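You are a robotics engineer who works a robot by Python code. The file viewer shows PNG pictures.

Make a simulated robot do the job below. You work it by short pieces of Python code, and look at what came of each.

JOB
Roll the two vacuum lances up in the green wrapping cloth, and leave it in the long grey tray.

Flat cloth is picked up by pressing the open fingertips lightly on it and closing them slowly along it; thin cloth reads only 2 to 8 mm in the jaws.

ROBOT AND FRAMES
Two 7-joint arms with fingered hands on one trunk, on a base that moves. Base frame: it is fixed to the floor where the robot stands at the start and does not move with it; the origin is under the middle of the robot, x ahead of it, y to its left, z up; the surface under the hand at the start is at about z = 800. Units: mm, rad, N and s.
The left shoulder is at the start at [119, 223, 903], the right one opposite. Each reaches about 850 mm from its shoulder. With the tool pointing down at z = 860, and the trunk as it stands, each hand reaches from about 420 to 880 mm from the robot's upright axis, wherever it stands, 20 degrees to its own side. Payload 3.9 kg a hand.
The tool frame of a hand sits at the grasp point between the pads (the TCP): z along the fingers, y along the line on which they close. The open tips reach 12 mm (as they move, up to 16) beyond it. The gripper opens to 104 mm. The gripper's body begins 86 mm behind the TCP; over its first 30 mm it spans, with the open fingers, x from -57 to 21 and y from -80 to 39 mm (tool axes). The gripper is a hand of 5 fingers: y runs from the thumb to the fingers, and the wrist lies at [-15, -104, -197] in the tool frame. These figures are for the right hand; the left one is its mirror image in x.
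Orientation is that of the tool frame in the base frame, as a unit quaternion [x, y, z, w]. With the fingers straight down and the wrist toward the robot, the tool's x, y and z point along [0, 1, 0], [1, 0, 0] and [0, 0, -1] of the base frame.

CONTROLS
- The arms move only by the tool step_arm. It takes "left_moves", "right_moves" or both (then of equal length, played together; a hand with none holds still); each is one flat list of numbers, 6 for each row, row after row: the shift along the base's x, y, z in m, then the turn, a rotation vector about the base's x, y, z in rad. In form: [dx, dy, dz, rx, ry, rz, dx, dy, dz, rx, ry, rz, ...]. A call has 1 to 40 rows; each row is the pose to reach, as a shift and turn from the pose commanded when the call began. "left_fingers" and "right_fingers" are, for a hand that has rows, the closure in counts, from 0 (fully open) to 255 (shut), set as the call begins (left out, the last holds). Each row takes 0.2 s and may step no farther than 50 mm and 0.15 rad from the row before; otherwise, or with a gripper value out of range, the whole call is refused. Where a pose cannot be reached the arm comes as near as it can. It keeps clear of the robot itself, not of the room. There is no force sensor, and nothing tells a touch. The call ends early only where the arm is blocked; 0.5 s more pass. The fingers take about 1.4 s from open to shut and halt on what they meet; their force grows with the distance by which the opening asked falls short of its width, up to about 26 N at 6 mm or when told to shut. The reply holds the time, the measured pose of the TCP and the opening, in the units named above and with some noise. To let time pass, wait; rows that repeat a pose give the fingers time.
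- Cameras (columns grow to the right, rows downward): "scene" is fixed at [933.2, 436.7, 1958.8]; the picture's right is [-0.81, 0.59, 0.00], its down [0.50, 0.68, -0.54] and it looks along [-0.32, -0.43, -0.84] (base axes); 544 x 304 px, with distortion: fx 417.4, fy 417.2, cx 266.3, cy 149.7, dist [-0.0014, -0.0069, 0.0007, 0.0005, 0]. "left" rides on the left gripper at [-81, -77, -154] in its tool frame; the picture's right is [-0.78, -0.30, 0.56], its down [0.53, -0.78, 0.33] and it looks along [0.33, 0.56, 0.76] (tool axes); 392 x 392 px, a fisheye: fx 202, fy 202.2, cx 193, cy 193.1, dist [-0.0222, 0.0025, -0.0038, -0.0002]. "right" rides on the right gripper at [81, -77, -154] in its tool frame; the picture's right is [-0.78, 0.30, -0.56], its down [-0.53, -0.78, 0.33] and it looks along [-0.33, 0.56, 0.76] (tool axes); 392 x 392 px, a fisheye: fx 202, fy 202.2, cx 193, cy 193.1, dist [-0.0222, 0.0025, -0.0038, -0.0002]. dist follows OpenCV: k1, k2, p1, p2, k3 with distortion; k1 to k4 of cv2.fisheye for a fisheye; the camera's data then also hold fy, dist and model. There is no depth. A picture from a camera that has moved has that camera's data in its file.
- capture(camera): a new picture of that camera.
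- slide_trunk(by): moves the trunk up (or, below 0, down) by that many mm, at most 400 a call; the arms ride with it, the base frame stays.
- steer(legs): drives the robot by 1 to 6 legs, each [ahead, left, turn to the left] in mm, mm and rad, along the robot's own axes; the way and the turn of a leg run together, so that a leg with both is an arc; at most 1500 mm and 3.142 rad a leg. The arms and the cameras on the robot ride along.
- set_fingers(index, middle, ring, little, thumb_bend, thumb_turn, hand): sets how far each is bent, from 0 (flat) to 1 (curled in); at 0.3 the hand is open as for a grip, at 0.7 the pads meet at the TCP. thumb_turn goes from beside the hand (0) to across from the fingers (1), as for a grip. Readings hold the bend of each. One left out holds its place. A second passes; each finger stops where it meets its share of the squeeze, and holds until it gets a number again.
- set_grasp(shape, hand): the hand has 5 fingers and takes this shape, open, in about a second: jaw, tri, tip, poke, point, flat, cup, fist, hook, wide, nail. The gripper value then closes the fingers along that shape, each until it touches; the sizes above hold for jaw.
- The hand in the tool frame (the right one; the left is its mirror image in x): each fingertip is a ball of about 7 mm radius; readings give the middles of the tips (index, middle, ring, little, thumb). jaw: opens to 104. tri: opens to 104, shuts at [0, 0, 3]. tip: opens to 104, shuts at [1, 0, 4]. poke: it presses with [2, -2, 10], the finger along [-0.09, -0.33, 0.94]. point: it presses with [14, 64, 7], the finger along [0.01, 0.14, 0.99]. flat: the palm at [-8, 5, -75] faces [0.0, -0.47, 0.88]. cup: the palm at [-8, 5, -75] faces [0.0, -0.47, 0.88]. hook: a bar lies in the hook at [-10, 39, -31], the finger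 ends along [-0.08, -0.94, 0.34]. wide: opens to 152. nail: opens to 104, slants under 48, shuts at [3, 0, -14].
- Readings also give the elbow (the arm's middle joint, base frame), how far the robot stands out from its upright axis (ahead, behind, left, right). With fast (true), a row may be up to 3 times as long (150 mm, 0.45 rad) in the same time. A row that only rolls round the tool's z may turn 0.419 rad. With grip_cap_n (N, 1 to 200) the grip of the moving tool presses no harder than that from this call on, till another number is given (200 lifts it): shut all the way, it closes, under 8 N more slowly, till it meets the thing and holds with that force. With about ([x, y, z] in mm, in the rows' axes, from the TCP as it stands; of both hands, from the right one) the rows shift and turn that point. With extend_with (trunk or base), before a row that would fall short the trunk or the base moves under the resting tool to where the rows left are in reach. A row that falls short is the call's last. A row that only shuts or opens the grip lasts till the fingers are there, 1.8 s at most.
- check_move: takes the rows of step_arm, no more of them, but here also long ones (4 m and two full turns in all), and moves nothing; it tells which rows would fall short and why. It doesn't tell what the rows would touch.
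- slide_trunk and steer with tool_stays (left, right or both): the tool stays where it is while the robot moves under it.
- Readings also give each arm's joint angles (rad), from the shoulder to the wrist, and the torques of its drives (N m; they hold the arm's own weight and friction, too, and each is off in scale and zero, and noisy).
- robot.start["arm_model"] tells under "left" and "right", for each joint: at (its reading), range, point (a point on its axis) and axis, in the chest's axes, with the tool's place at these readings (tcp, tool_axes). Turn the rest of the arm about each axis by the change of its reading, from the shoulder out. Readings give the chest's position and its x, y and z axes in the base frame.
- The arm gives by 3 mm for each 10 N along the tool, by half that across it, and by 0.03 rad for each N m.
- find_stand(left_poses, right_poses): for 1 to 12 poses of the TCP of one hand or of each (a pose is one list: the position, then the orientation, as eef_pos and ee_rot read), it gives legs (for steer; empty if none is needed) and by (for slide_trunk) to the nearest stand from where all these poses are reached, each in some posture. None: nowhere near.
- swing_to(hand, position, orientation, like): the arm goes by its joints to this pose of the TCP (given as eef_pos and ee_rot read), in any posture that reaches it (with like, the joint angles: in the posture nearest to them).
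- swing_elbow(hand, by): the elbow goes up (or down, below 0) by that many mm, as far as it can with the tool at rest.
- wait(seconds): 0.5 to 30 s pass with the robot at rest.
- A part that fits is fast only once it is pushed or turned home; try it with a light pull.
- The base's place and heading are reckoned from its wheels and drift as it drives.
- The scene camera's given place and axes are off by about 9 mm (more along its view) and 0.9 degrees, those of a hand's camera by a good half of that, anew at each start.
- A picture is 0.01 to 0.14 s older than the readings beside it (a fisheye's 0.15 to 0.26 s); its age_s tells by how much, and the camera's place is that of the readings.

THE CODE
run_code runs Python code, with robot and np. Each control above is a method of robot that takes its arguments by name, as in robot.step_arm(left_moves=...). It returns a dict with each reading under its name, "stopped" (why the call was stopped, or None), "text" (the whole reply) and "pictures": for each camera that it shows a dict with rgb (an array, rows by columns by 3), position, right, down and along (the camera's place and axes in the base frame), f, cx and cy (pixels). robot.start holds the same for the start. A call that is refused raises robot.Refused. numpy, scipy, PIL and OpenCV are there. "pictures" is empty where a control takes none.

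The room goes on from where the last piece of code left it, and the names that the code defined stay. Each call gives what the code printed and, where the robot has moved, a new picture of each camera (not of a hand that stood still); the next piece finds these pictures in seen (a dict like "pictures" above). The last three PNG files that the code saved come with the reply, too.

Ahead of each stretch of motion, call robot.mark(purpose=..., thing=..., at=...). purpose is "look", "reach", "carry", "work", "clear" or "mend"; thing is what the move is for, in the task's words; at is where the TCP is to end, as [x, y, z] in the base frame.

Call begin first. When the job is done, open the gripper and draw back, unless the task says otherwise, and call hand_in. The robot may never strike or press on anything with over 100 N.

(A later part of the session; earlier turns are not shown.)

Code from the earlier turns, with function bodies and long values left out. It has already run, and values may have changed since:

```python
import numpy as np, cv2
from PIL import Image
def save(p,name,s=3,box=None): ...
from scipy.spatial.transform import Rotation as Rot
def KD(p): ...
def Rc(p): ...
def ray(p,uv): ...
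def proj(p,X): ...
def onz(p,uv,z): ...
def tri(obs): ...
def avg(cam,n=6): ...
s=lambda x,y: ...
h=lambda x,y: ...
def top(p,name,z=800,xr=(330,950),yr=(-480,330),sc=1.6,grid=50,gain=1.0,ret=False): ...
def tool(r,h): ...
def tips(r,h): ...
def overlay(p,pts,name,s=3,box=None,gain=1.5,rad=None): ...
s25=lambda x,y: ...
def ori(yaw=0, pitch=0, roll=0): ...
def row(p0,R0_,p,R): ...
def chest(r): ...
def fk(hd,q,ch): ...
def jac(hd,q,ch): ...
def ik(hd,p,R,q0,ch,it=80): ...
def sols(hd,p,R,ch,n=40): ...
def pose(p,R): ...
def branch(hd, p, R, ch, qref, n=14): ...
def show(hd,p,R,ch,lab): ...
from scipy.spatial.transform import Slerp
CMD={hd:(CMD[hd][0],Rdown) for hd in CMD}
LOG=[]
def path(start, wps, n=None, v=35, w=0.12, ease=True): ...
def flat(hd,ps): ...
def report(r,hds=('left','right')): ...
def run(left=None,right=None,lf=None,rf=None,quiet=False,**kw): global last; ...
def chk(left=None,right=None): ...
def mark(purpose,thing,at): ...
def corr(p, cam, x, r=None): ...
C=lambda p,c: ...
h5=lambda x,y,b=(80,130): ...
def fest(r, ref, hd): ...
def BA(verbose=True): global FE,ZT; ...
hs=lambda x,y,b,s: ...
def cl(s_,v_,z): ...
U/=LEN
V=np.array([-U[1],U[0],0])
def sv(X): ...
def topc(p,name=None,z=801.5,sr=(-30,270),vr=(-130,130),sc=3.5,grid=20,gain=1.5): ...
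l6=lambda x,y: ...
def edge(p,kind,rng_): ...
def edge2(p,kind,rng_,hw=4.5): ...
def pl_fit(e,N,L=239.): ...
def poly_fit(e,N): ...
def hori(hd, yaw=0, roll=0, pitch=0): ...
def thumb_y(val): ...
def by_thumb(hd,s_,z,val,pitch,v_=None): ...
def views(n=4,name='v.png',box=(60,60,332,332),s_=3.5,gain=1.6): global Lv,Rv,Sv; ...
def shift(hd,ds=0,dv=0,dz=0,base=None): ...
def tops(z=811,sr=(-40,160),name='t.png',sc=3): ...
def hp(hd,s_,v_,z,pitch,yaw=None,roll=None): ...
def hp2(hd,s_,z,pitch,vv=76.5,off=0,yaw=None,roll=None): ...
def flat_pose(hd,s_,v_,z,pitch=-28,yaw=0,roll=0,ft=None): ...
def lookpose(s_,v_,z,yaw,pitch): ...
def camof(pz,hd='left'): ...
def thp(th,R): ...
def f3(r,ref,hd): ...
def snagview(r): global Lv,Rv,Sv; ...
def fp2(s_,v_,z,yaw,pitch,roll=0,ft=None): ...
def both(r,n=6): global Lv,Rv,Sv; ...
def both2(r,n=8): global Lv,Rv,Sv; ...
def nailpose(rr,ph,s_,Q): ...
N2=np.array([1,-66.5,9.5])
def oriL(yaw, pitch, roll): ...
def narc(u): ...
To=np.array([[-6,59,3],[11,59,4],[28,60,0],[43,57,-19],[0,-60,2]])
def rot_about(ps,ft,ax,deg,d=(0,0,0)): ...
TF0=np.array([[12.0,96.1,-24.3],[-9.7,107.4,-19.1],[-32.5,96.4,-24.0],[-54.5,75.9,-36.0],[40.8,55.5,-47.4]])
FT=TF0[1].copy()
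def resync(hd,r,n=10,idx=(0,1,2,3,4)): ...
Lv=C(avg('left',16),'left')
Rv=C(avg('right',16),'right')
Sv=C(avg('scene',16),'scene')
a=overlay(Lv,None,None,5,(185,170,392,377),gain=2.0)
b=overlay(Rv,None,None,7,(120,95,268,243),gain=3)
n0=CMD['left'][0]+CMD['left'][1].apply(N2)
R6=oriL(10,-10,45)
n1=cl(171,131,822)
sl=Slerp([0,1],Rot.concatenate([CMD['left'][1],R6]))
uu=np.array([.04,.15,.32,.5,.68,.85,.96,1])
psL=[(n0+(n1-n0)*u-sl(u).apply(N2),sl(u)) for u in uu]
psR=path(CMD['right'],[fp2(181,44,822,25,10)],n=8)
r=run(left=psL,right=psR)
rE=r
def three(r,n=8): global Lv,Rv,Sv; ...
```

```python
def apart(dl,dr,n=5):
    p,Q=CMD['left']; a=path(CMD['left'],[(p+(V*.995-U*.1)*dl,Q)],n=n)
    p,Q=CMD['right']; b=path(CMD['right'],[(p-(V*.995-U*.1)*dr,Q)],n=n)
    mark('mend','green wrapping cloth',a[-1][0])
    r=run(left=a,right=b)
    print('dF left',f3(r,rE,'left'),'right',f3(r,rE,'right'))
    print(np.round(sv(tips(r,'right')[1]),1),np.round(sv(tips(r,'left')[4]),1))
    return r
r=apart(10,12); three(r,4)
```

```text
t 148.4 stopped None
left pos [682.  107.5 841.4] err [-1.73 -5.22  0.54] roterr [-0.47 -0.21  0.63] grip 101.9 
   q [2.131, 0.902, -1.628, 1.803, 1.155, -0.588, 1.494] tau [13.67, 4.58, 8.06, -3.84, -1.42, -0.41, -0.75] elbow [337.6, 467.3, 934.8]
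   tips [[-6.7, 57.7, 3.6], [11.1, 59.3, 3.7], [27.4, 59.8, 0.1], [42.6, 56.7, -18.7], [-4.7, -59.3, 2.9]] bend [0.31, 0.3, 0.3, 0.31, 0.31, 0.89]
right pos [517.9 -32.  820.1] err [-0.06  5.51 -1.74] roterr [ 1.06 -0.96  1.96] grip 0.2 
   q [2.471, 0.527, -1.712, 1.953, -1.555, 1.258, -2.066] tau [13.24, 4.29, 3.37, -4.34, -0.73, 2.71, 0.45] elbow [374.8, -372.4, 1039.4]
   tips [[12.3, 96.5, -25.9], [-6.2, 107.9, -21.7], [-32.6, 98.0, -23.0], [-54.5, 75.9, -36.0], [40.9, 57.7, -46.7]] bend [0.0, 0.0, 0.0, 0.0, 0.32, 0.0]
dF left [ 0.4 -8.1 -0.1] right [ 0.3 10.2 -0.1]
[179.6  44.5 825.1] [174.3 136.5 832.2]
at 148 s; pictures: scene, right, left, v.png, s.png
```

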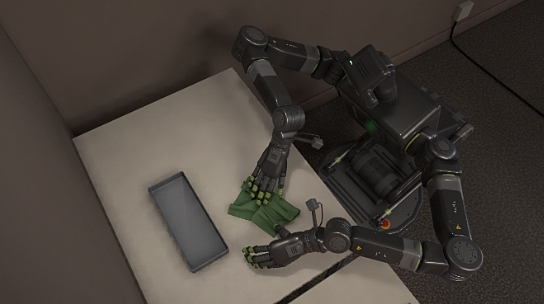

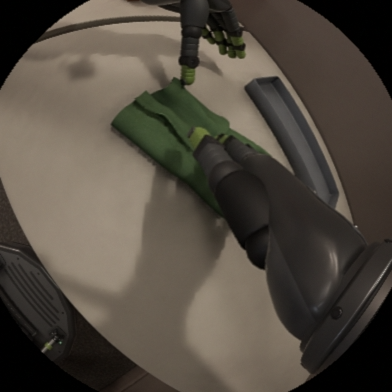

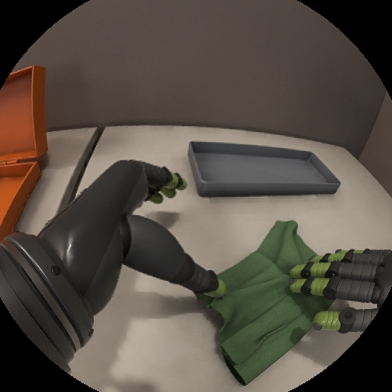

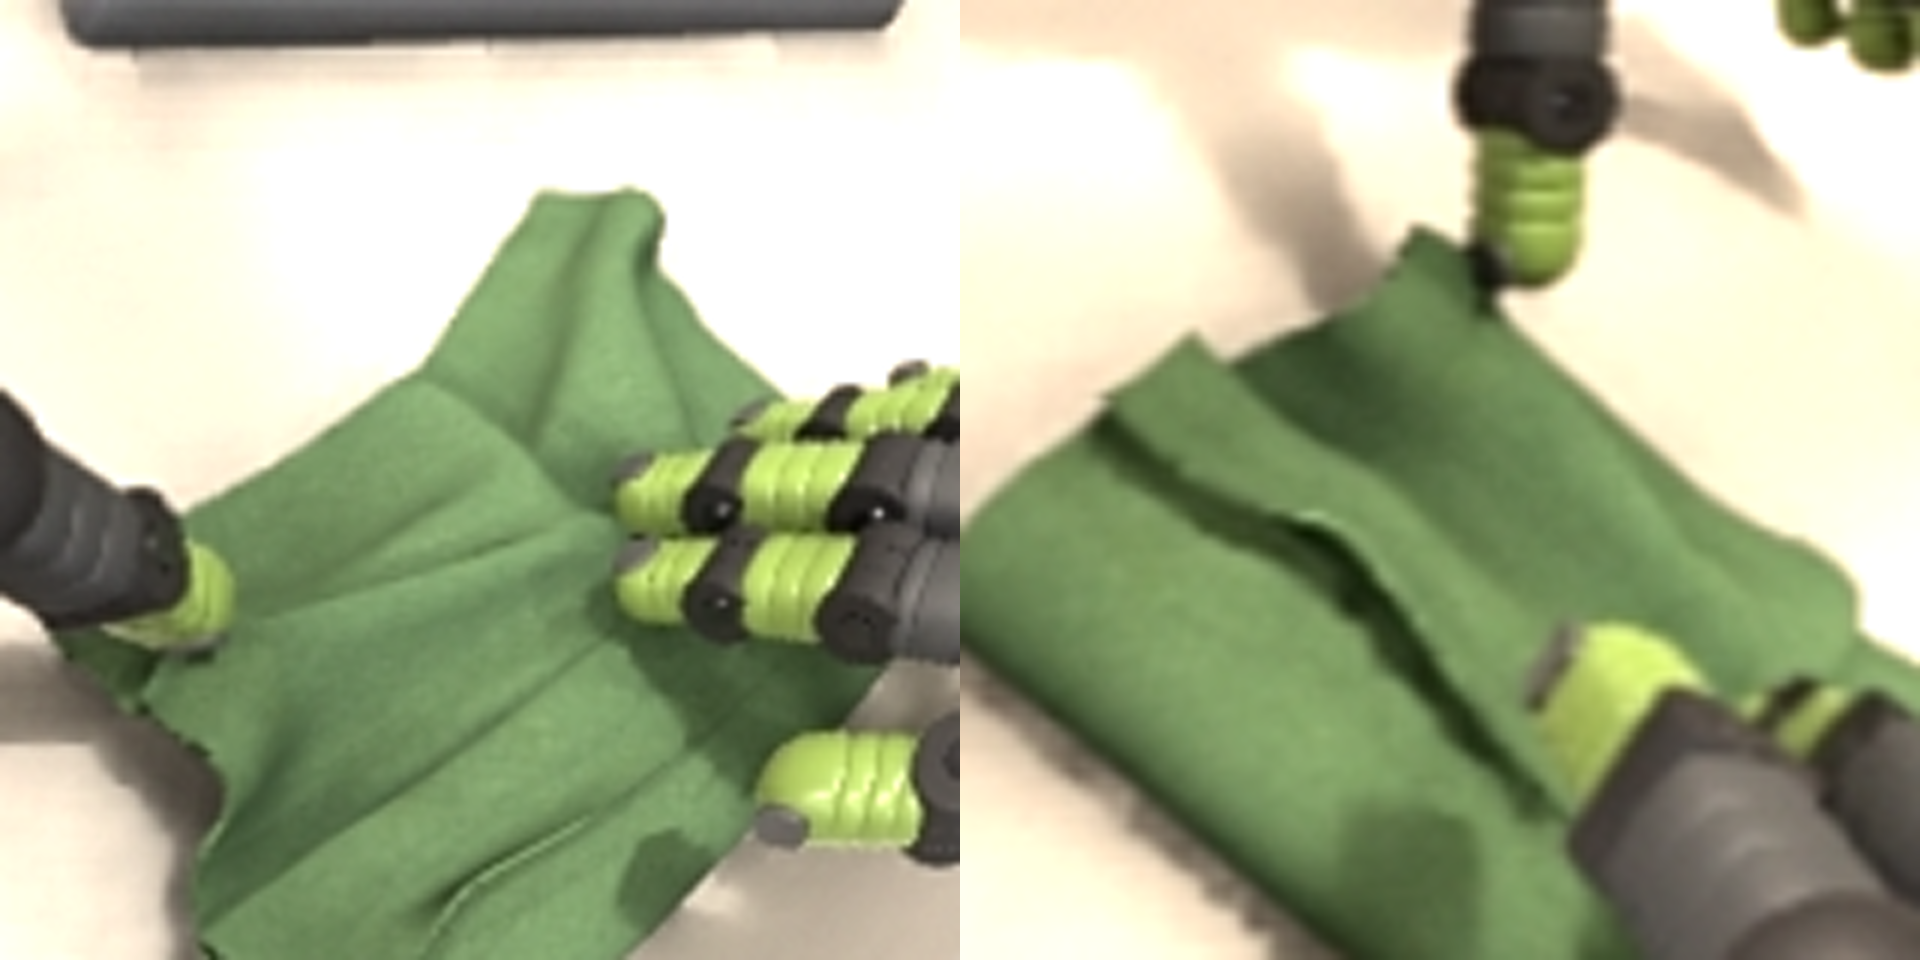

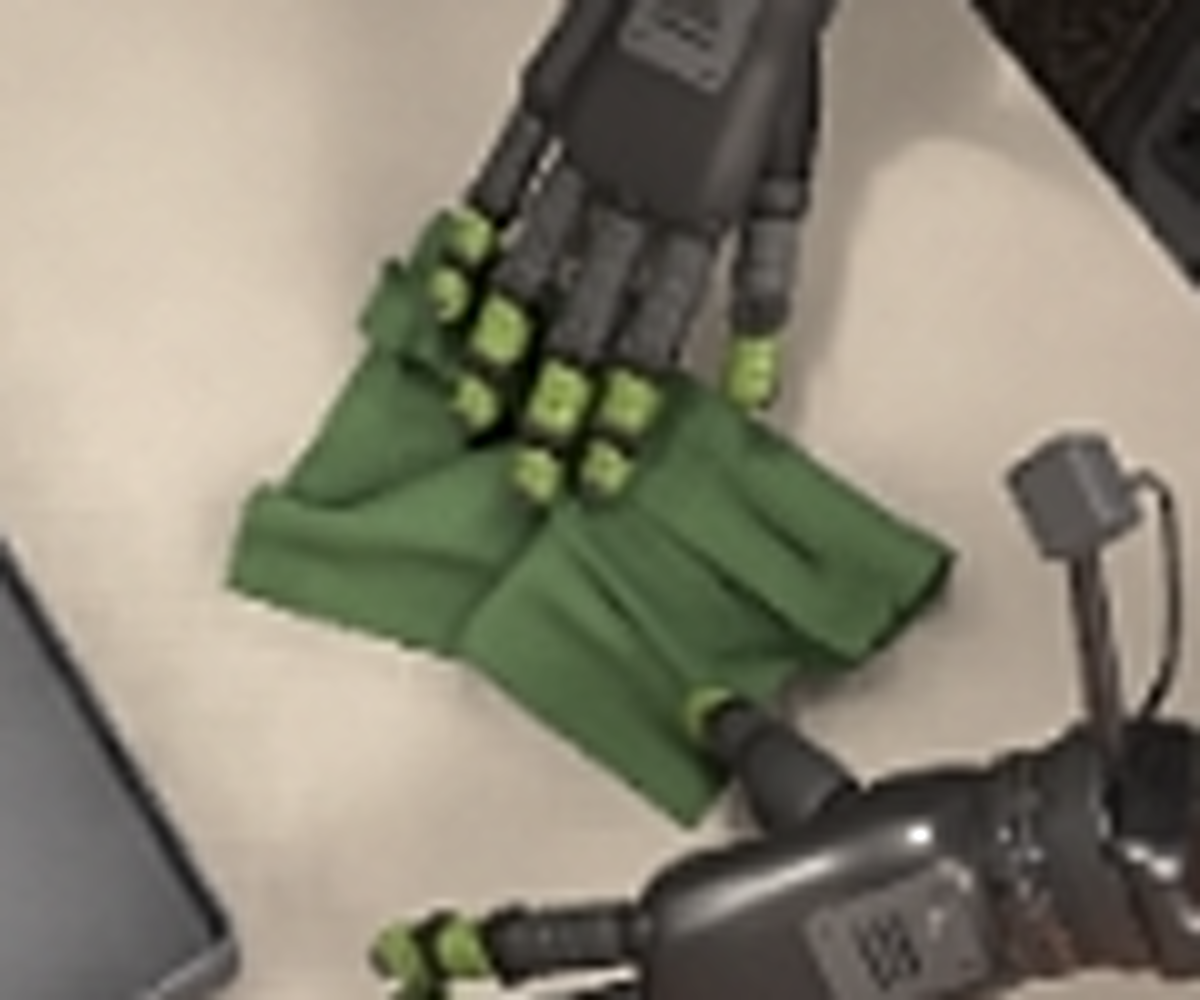

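```python
def b2(d): return U*d[0]+V*d[1]+np.array([0,0,d[2]])
def aimL(d,up=0.3,dors=0.33):
    d=d/np.linalg.norm(d); y=b2([1,0,up]); y-=d*(y@d); y/=np.linalg.norm(y)
    c=np.sqrt(1-dors**2); z=c*d+dors*y; yy=c*y-dors*d
    return Rot.from_matrix(np.c_[np.cross(yy,z),yy,z])
n0=CMD['left'][0]+CMD['left'][1].apply(N2); print('nail cmd',np.round(sv(n0),1))
pR,QR=CMD['right']; print('FT cmd',np.round(sv(pR+QR.apply(FT)),1))
anc=cl(180,45,817)
for up_,do_ in[(0.3,.33),(0.1,.25),(0.2,.2)]:
    dirn=b2([-20,81,38]); dirn/=np.linalg.norm(dirn); n1=anc+dirn*92
    R7=aimL(-dirn,up_,do_); sl=Slerp([0,1],Rot.concatenate([CMD['left'][1],R7]))
    uu=np.array([.04,.15,.32,.5,.68,.85,.96,1])
    psL=[(n0+(n1-n0)*u-sl(u).apply(N2),sl(u)) for u in uu]
    psL+=[(psL[-1][0]+dirn*e,R7) for e in(5,10,14)]
    chk(left=psL); p,Q=psL[7]
    print(np.round(sv(n1)),np.round([sv(x) for x in p+Q.apply(To)]).astype(int).tolist(),'cam',np.round(sv(p+Q.apply([-81,-77,-154]))),'wrist',np.round(p+Q.apply([15,-104,-197])))
    q,e,pts=ik('left',p,Q,r['left_joint angles'],chest(r)); print(np.round(q,2),round(e,1),np.round(pts[3:]).tolist())
```

```text
nail cmd [170. 141. 822.]
FT cmd [182.2  32.1 822. ]
every row is in reach
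left fingertips at the last pose, as now bent (base frame): [[707.0, 139.0, 924.0], [713.0, 146.0, 910.0], [717.0, 156.0, 898.0], [710.0, 178.0, 888.0], [608.0, 105.0, 871.0]]
[160. 126. 855.] [[257, 174, 919], [262, 181, 904], [265, 193, 891], [257, 214, 882], [161, 134, 861]] cam [ 46. 217. 967.] wrist [489. 257. 885.]
[ 1.58  1.   -1.14  2.02  0.12 -0.46  2.27] 0.0 [[302.0, 491.0, 835.0], [373.0, 423.0, 849.0], [488.0, 257.0, 885.0], [536.0, 230.0, 887.0]]
every row is in reach
left fingertips at the last pose, as now bent (base frame): [[717.0, 139.0, 903.0], [721.0, 146.0, 888.0], [722.0, 156.0, 876.0], [713.0, 178.0, 867.0], [610.0, 105.0, 870.0]]
[160. 126. 855.] [[268, 175, 898], [270, 182, 882], [270, 193, 869], [260, 214, 862], [162, 134, 860]] cam [ 69. 220. 984.] wrist [497. 257. 906.]
[ 1.79  1.01 -1.33  1.99  0.44 -0.5   2.19] 0.0 [[309.0, 493.0, 871.0], [380.0, 425.0, 881.0], [496.0, 257.0, 906.0], [544.0, 230.0, 900.0]]
every row is in reach
left fingertips at the last pose, as now bent (base frame): [[717.0, 129.0, 910.0], [722.0, 136.0, 895.0], [725.0, 146.0, 883.0], [719.0, 169.0, 875.0], [610.0, 105.0, 871.0]]
[160. 126. 855.] [[269, 165, 905], [272, 172, 890], [274, 184, 877], [266, 205, 869], [163, 134, 861]] cam [ 70. 224. 981.] wrist [508. 265. 904.]
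[ 1.77  1.01 -1.31  1.94  0.51 -0.38  2.06] 0.0 [[310.0, 492.0, 868.0], [384.0, 427.0, 879.0], [508.0, 265.0, 904.0], [553.0, 234.0, 899.0]]
at 148 s; pictures: scene
```

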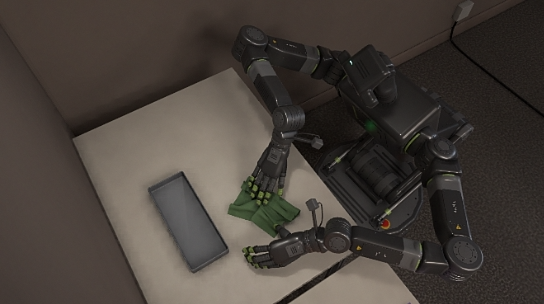

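```python
R7=aimL(-dirn,0.1,.25); sl=Slerp([0,1],Rot.concatenate([CMD['left'][1],R7])); n1=anc+dirn*93
d0=n0-anc; d1=n1-anc
def narc(u):
    d=d0+(d1-d0)*u; return anc+d/np.linalg.norm(d)*(np.linalg.norm(d0)*(1-u)+np.linalg.norm(d1)*u)
psL=[(narc(u)-sl(u).apply(N2),sl(u)) for u in uu]
psL+=[(psL[-1][0]+dirn*e,R7) for e in(5,11,16,18)]
psR=[(pR+np.array([0,0,-4.])*u,QR) for u in uu]
psR+=[(psR[-1][0]-dirn*e,QR) for e in(3,6,8,9)]
mark('mend','green wrapping cloth',psL[-1][0])
r=run(left=psL,right=psR)
print('dF right',f3(r,rE,'right'))
print(np.round(sv(tips(r,'right')[1]),1),np.round(sv(tips(r,'left')[4]),1))
three(r,3)
```

```text
t 151.4 stopped None
left pos [663.7 132.4 884.1] err [ 0.35  0.73 -1.36] roterr [ 0.33 -0.05 -0.01] grip 95.5 
   q [1.792, 1.066, -1.311, 2.0, 0.52, -0.466, 2.124] tau [12.48, 0.42, 8.6, -0.32, -0.49, 0.74, -0.16] elbow [292.7, 501.5, 879.2]
   tips [[-6.7, 57.7, 3.6], [11.1, 59.3, 3.7], [27.4, 59.8, 0.1], [42.6, 56.7, -18.7], [0.2, -59.7, 1.0]] bend [0.31, 0.3, 0.3, 0.31, 0.35, 0.97]
right pos [520.5 -45.  812.1] err [ 1.23  0.59 -2.01] roterr [ 0.57 -0.68 -0.34] grip 0.2 
   q [2.459, 0.55, -1.733, 1.969, -1.581, 1.262, -2.035] tau [13.71, -0.42, 6.56, -2.84, -0.55, -0.38, -0.09] elbow [376.6, -378.3, 1038.5]
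   tips [[12.3, 96.5, -25.9], [-10.5, 105.7, -19.2], [-32.6, 98.0, -23.0], [-54.5, 75.9, -36.0], [40.9, 57.7, -46.7]] bend [0.0, 0.0, 0.0, 0.0, 0.32, 0.0]
dF right [ 0.1 -3.3 -0.2]
[184.4  22.8 814.2] [158.2 153.1 867.1]
at 152 s; pictures: scene, right, left, v.png, s.png
```

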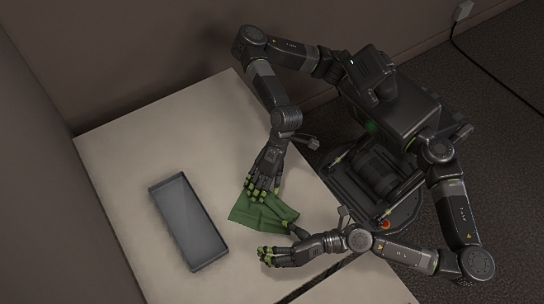

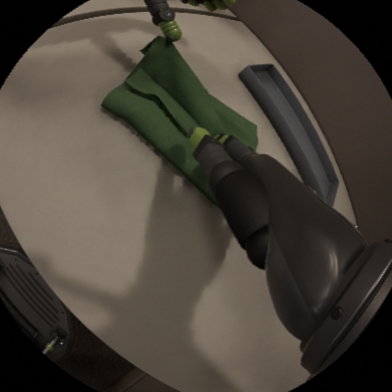

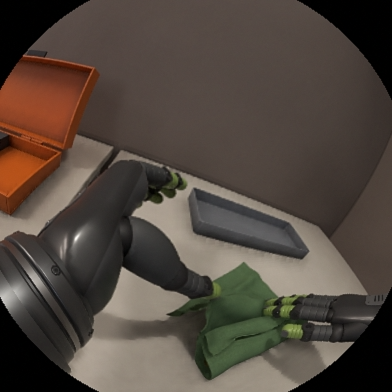

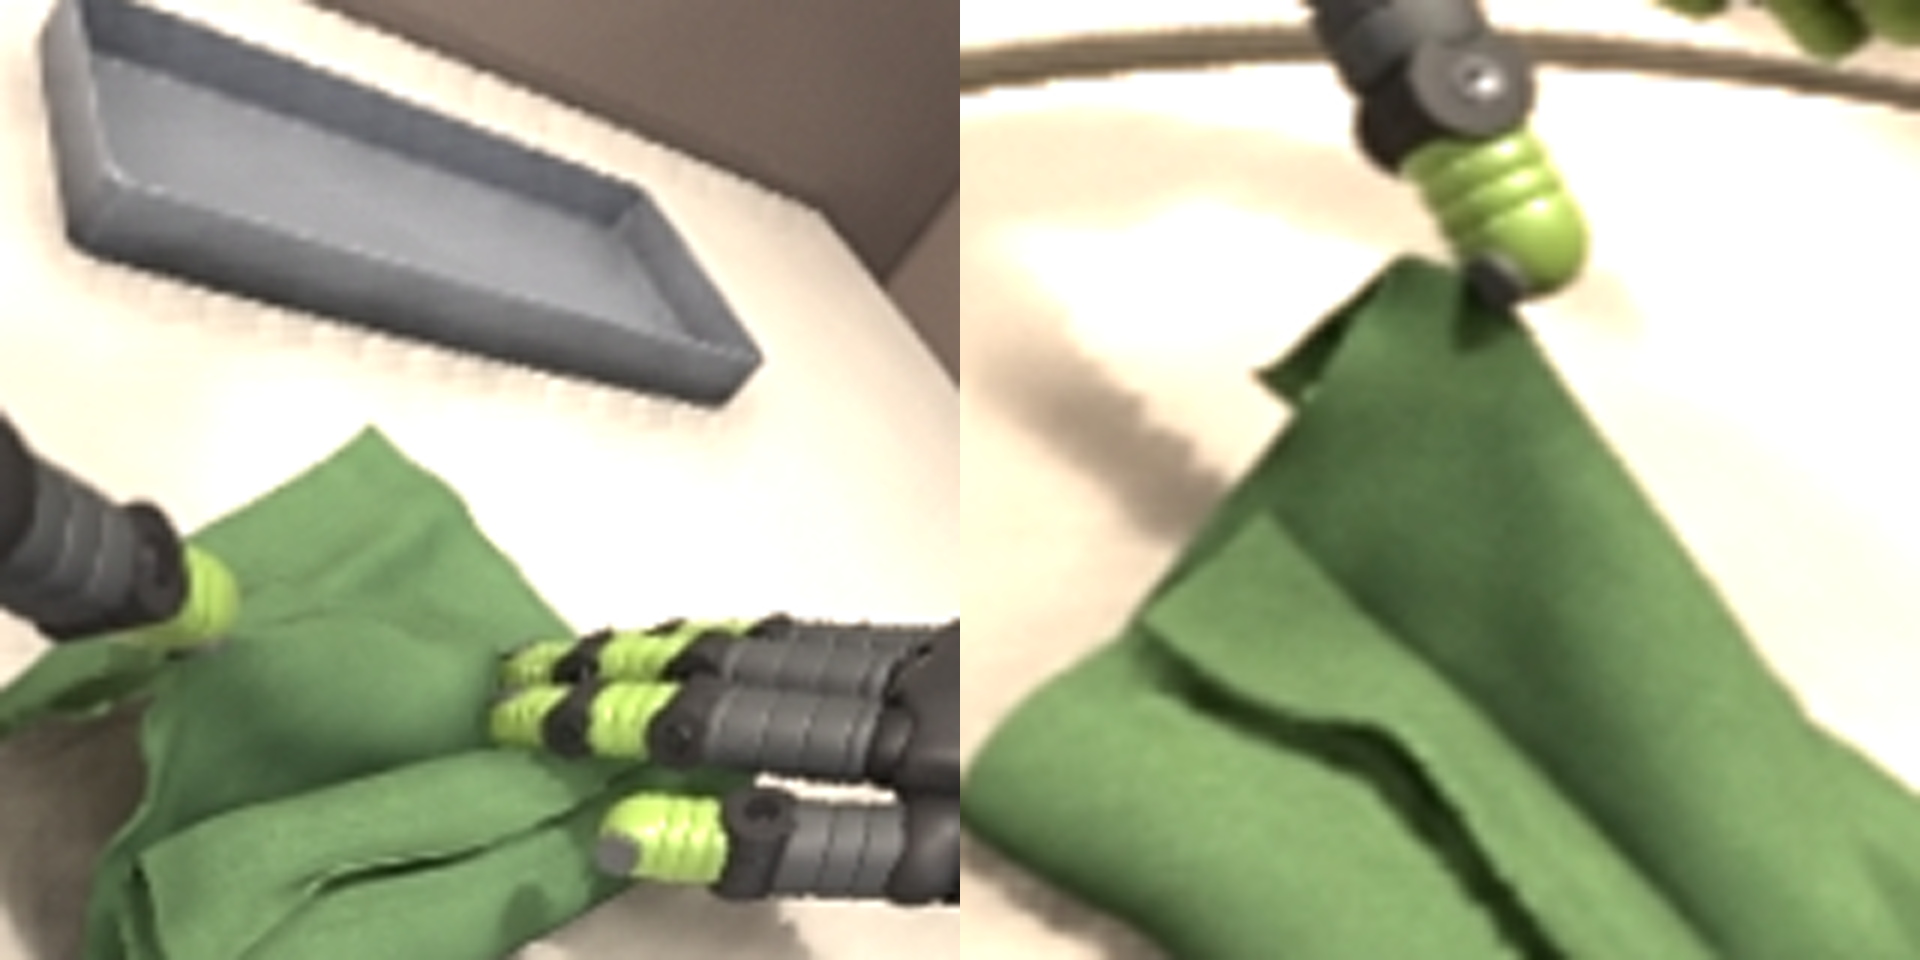

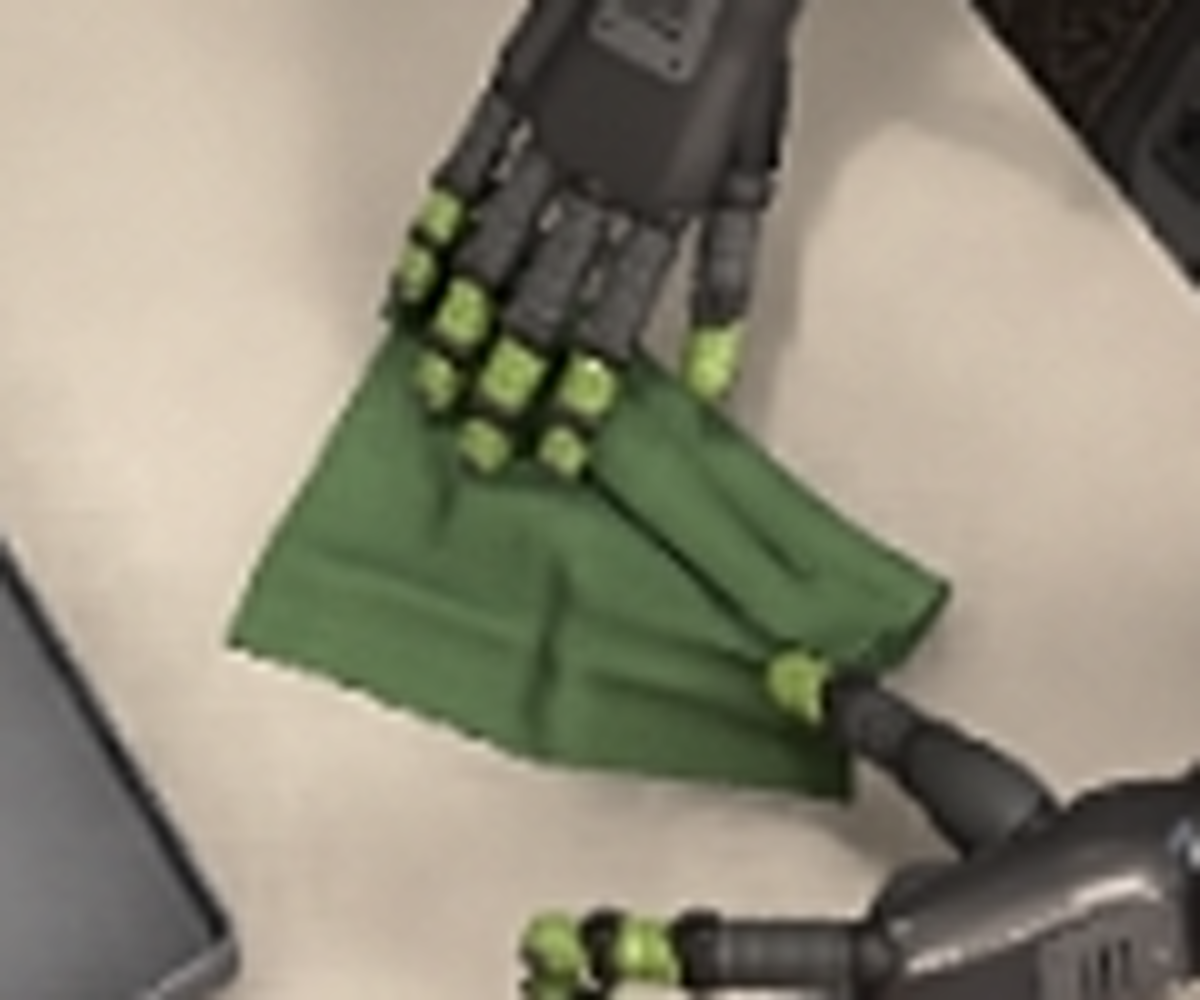

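```python
Lv=C(avg('left',8),'left');Rv=C(avg('right',8),'right');Sv=C(avg('scene',16),'scene')
a=topc(Rv,z=808,sc=3.3,sr=(40,330),vr=(-90,200)); b=topc(Sv,z=805,sc=3.3,sr=(40,330),vr=(-90,200))
Image.fromarray(np.hstack([a,b])).save('t.png')
Image.fromarray(overlay(Lv,None,None,7,(160,250,320,392),gain=1.9)).save('v.png')
```

```text
at 155 s; pictures: t.png, v.png
```

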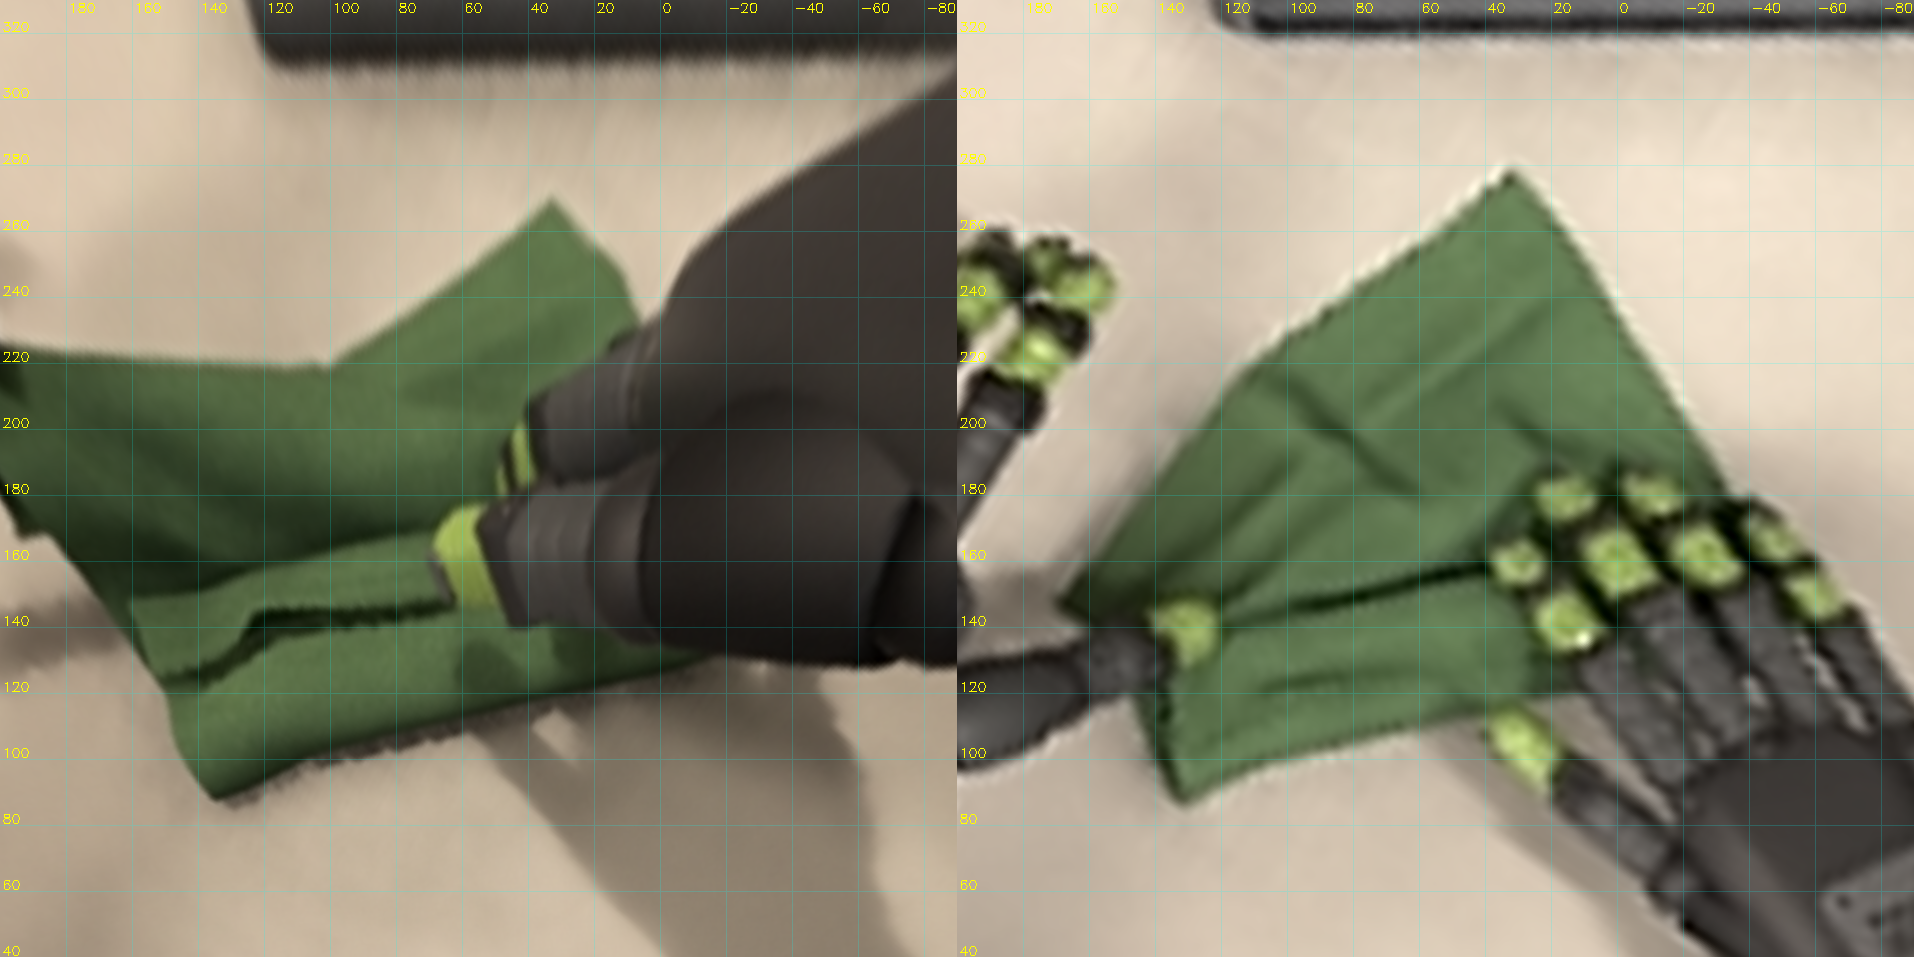

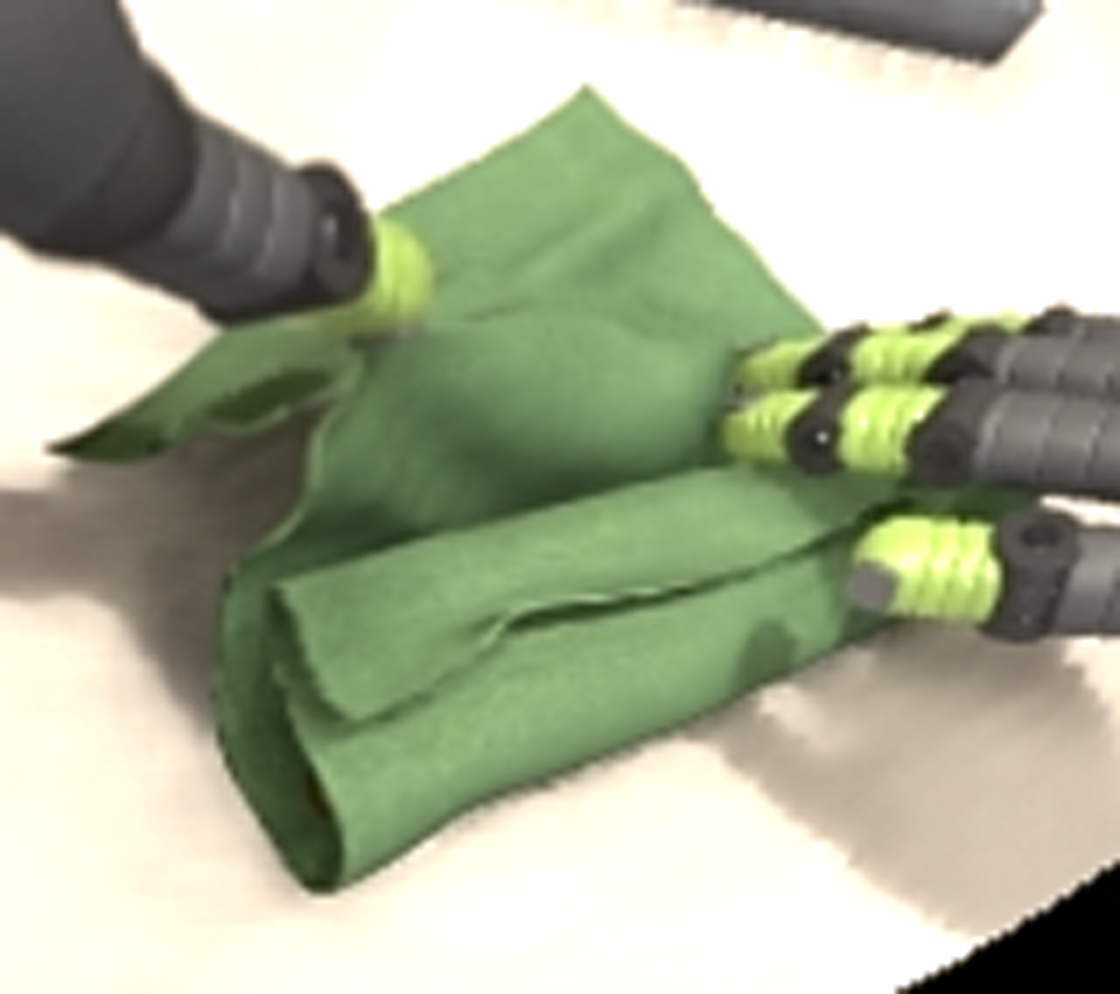

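```python
n0=CMD['left'][0]+CMD['left'][1].apply(N2); print('nail',np.round(sv(n0),1))
anc=cl(207,78,802); n1=cl(174,139,846)
dirn=n1-anc; print(np.linalg.norm(dirn)); dirn/=np.linalg.norm(dirn)
R8=aimL(-dirn,0.0,0.05); print(np.round(R8.inv().apply(-dirn),2),np.round(np.degrees((R8*R7.inv()).magnitude()),1))
sl=Slerp([0,1],Rot.concatenate([CMD['left'][1],R8]))
uu=np.array([.03,.11,.24,.4,.56,.72,.86,.96,1,1,1,1])
psL=[(n0+(n1-n0)*u-sl(u).apply(N2),sl(u)) for u in uu]
pR,QR=CMD['right']
psR=path(CMD['right'],[fp2(186,25,836,25,6,1),fp2(212,48,842,27,-5,3),fp2(226,62,826,28,-10,4)],n=12)
chk(left=psL,right=psR)
for p,Q in psR[1::2]: print(np.round([sv(x) for x in p+Q.apply(TF0)]).astype(int).tolist())
for hd,ps,T_,c in(('left',psL[-1],To,-81),('right',fp2(226,62,808,28,-14,4),TF0,81)):
    p,Q=ps; print(np.round([sv(x) for x in p+Q.apply(T_)]).astype(int).tolist(),'cam',np.round(sv(p+Q.apply([c,-77,-154]))),'wrist',np.round(sv(p+Q.apply([0,-104,-197]))))
    q,e,pts=ik(hd,p,Q,r[hd+'_joint angles'],chest(r)); print(np.round(q,2),round(e,1),np.round(pts[3:]).tolist())
```

```text
nail [155.8 143.1 863. ]
82.13403679352426
[ 0.   -0.05  1.  ] 10.8
every row is in reach
left fingertips at the last pose, as now bent (base frame): [[736.0, 135.0, 887.0], [738.0, 144.0, 873.0], [738.0, 157.0, 863.0], [728.0, 180.0, 859.0], [628.0, 106.0, 852.0]]
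right fingertips at the last pose, as now bent (base frame): [[650.0, 32.0, 831.0], [669.0, 16.0, 827.0], [669.0, -8.0, 827.0], [657.0, -38.0, 833.0], [600.0, 41.0, 848.0]]
[[166, 40, 834], [185, 24, 827], [185, -1, 833], [178, -29, 848], [121, 50, 862]]
[[170, 43, 846], [189, 28, 839], [189, 2, 844], [181, -26, 857], [122, 51, 872]]
[[180, 52, 848], [200, 38, 842], [200, 12, 846], [192, -17, 857], [131, 59, 872]]
[[192, 62, 847], [212, 48, 842], [213, 23, 845], [204, -7, 854], [142, 67, 868]]
[[201, 71, 837], [222, 58, 832], [223, 32, 834], [214, 2, 841], [150, 75, 856]]
[[205, 75, 831], [226, 62, 826], [227, 36, 827], [218, 6, 834], [153, 78, 848]]
[[283, 185, 888], [284, 194, 874], [283, 208, 862], [272, 229, 859], [176, 146, 852]] cam [ 92. 206. 995.] wrist [ 48. 275. 945.]
[ 1.96  0.98 -1.46  1.93  0.68 -0.61  1.96] 0.0 [[320.0, 487.0, 901.0], [392.0, 420.0, 912.0], [510.0, 253.0, 933.0], [558.0, 229.0, 919.0]]
[[205, 75, 812], [226, 62, 808], [227, 36, 809], [218, 6, 814], [152, 77, 826]] cam [ -0.  34. 900.] wrist [  8. -57. 930.]
[ 2.28  0.6  -1.83  2.09 -2.27  0.98 -1.73] 0.0 [[390.0, -389.0, 985.0], [422.0, -297.0, 969.0], [449.0, -97.0, 929.0], [487.0, -77.0, 894.0]]
at 157 s; pictures: scene
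```

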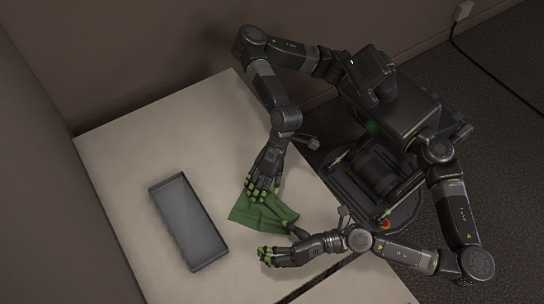

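```python
mark('mend','green wrapping cloth',psR[-1][0])
r=run(left=psL,right=psR); rF=r
r=robot.set_fingers(little=0.06,hand='right'); last=r; LOG.append(r)
print(r['right_bend'],r['right_fingertips'],[np.round(sv(t),1) for t in tips(r,'right')],np.round(sv(tips(r,'left')[4]),1))
def four(r,n=4):
    global Lv,Rv,Sv
    Lv=C(avg('left',n),'left');Rv=C(avg('right',n),'right');Sv=C(avg('scene',n),'scene')
    th=tips(r,'left')[4]
    u=proj(Lv,th[None])[0].astype(int); a=overlay(Lv,None,None,5,(u[0]-50,u[1]-92,u[0]+142,u[1]+100),gain=1.9)
    b=topc(Sv,z=805,sc=3.31,sr=(40,330),vr=(-90,200))
    Image.fromarray(np.hstack([a[:b.shape[0]],b])).save('v.png')
    Image.fromarray(overlay(Rv,None,None,4,(60,10,310,260),gain=2.3)).save('w.png')
four(r)
```

```text
t 160.2 stopped None
left pos [680.5 123.5 868.9] err [-1.22 -0.83 -0.27] roterr [ 0.03 -0.01 -0.43] grip 96.5 
   q [1.941, 0.99, -1.422, 1.944, 0.7, -0.614, 1.929] tau [12.46, 0.02, 8.77, -0.51, -0.63, 0.79, -0.14] elbow [315.3, 483.1, 896.6]
   tips [[-6.7, 57.7, 3.6], [11.1, 59.3, 3.7], [27.4, 59.8, 0.1], [42.6, 56.7, -18.7], [0.1, -58.5, 2.6]] bend [0.31, 0.3, 0.3, 0.31, 0.34, 0.97]
right pos [572.8 -11.8 789.5] err [1.63 1.16 0.25] roterr [ 0.78 -0.34 -0.51] grip 0.2 
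   q [2.344, 0.585, -1.782, 2.051, -2.077, 1.011, -1.819] tau [14.12, -0.46, 7.15, -2.01, -0.79, -0.44, -0.06] elbow [385.0, -388.0, 1000.7]
   tips [[12.3, 96.5, -25.9], [-10.5, 105.7, -19.2], [-32.6, 98.0, -23.0], [-54.5, 75.9, -36.0], [40.9, 57.7, -46.7]] bend [0.0, 0.0, 0.0, 0.0, 0.32, 0.0]
[0.0, 0.0, 0.0, 0.06, 0.32, 0.0] [[12.3, 96.5, -25.9], [-10.5, 105.7, -19.2], [-32.6, 98.0, -23.0], [-53.6, 72.1, -31.9], [40.9, 57.7, -46.7]] [array([206.9,  75. , 833.9]), array([226.5,  60.2, 827.3]), array([229.7,  36.7, 827.8]), array([215.9,   5.2, 830.1]), array([156.9,  79.4, 849.4])] [177.1 145.9 852.5]
at 162 s; pictures: scene, right, left, v.png, w.png
```

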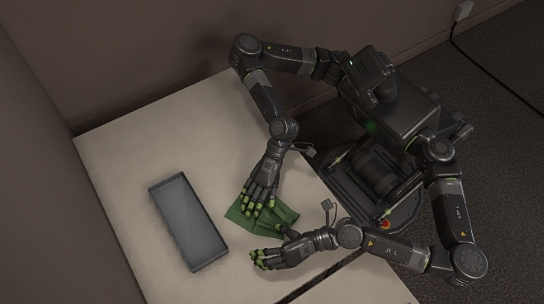

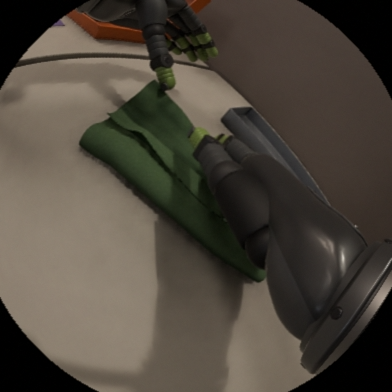

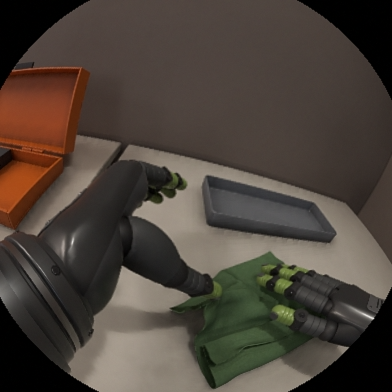

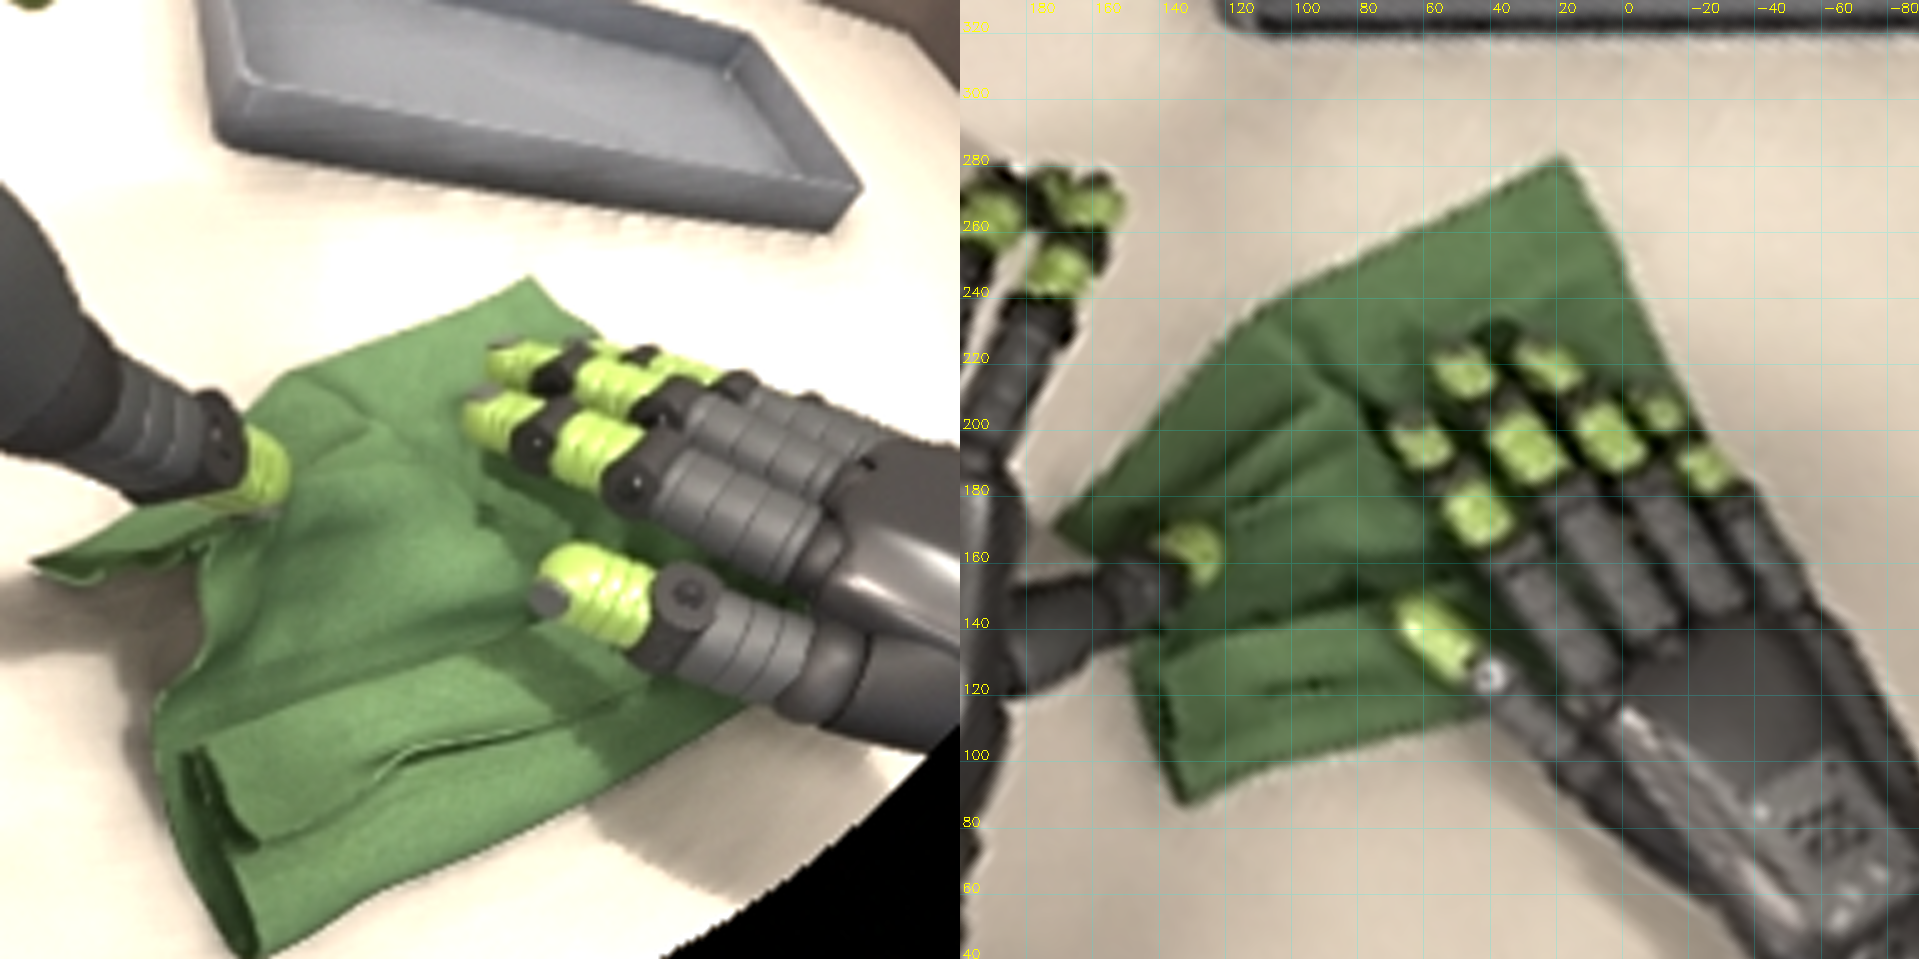

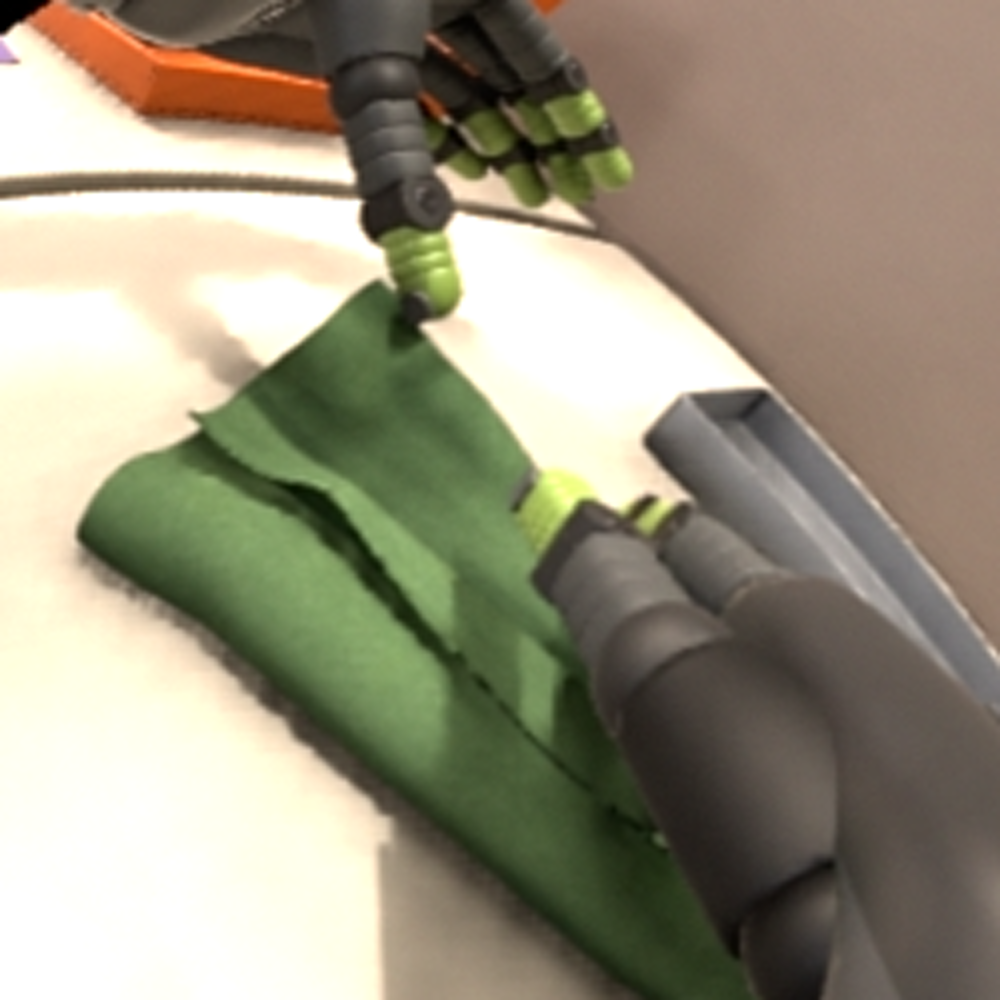

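```python
def pinp(z,dv=0,pit=-10): return fp2(226,62+dv,z,28,pit,3)
dp=b2([-.45,.8,.38]); dp/=np.linalg.norm(dp)
pL,QL=CMD['left']
Rz=[(820,0,-10),(812,0,-10),(806,0,-10),(798,-1,-9.5),(791,-4,-9),(787,-6,-8.5),(783,-7,-8),(780,-8,-8),(778,-8,-8),(778,-8,-8),(784,-6,-8.5),(793,-4,-9),(800,-2,-10)]
Le=[0,0,0,0,4,13,25,37,45,46,32,16,8]
psR=[pinp(*x) for x in Rz]; psL=[(pL+dp*e,QL) for e in Le]
mark('mend','green wrapping cloth',psL[9][0])
r=run(left=psL,right=psR)
print('dF right',f3(r,rF,'right'),'left',f3(r,rF,'left'))
print([np.round(sv(t),1) for t in tips(r,'right')],np.round(sv(tips(r,'left')[4]),1))
four(r,3)
```

```text
t 164.7 stopped None
left pos [677.3 128.5 871.7] err [-1.34 -2.55 -0.53] roterr [ 0.25 -0.08 -0.07] grip 101.8 
   q [1.934, 1.002, -1.415, 1.95, 0.712, -0.616, 1.915] tau [12.28, -0.71, 8.79, -0.23, -0.69, 0.69, -0.08] elbow [313.1, 487.0, 899.5]
   tips [[-6.7, 57.7, 3.6], [11.1, 59.3, 3.7], [27.4, 59.8, 0.1], [42.6, 56.7, -18.7], [-0.1, -59.5, 1.9]] bend [0.31, 0.3, 0.3, 0.31, 0.3, 0.97]
right pos [571.9 -15.5 765.5] err [ 0.74 -0.27  2.43] roterr [ 0.94 -1.7   0.03] grip 39.2 
   q [2.276, 0.588, -1.806, 2.075, -2.206, 1.009, -1.777] tau [11.8, -1.1, 4.48, -0.57, 0.45, 0.0, 0.05] elbow [390.1, -389.0, 988.2]
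   tips [[11.4, 96.8, -25.0], [-11.5, 108.0, -20.5], [-32.9, 98.5, -25.1], [-54.7, 71.3, -30.6], [40.9, 57.7, -46.7]] bend [0.0, 0.0, 0.0, 0.06, 0.32, 0.0]
dF right [4.2 2.5 5. ] left [-1.5  0.5  0.4]
[array([205.5,  71.9, 810.6]), array([226.8,  57.6, 807.2]), array([228.1,  33.8, 808.6]), array([214.2,   1.4, 807.2]), array([154.2,  76.6, 825.3])] [172.1 150.3 855.1]
at 165 s; pictures: scene, right, left, v.png, w.png
```

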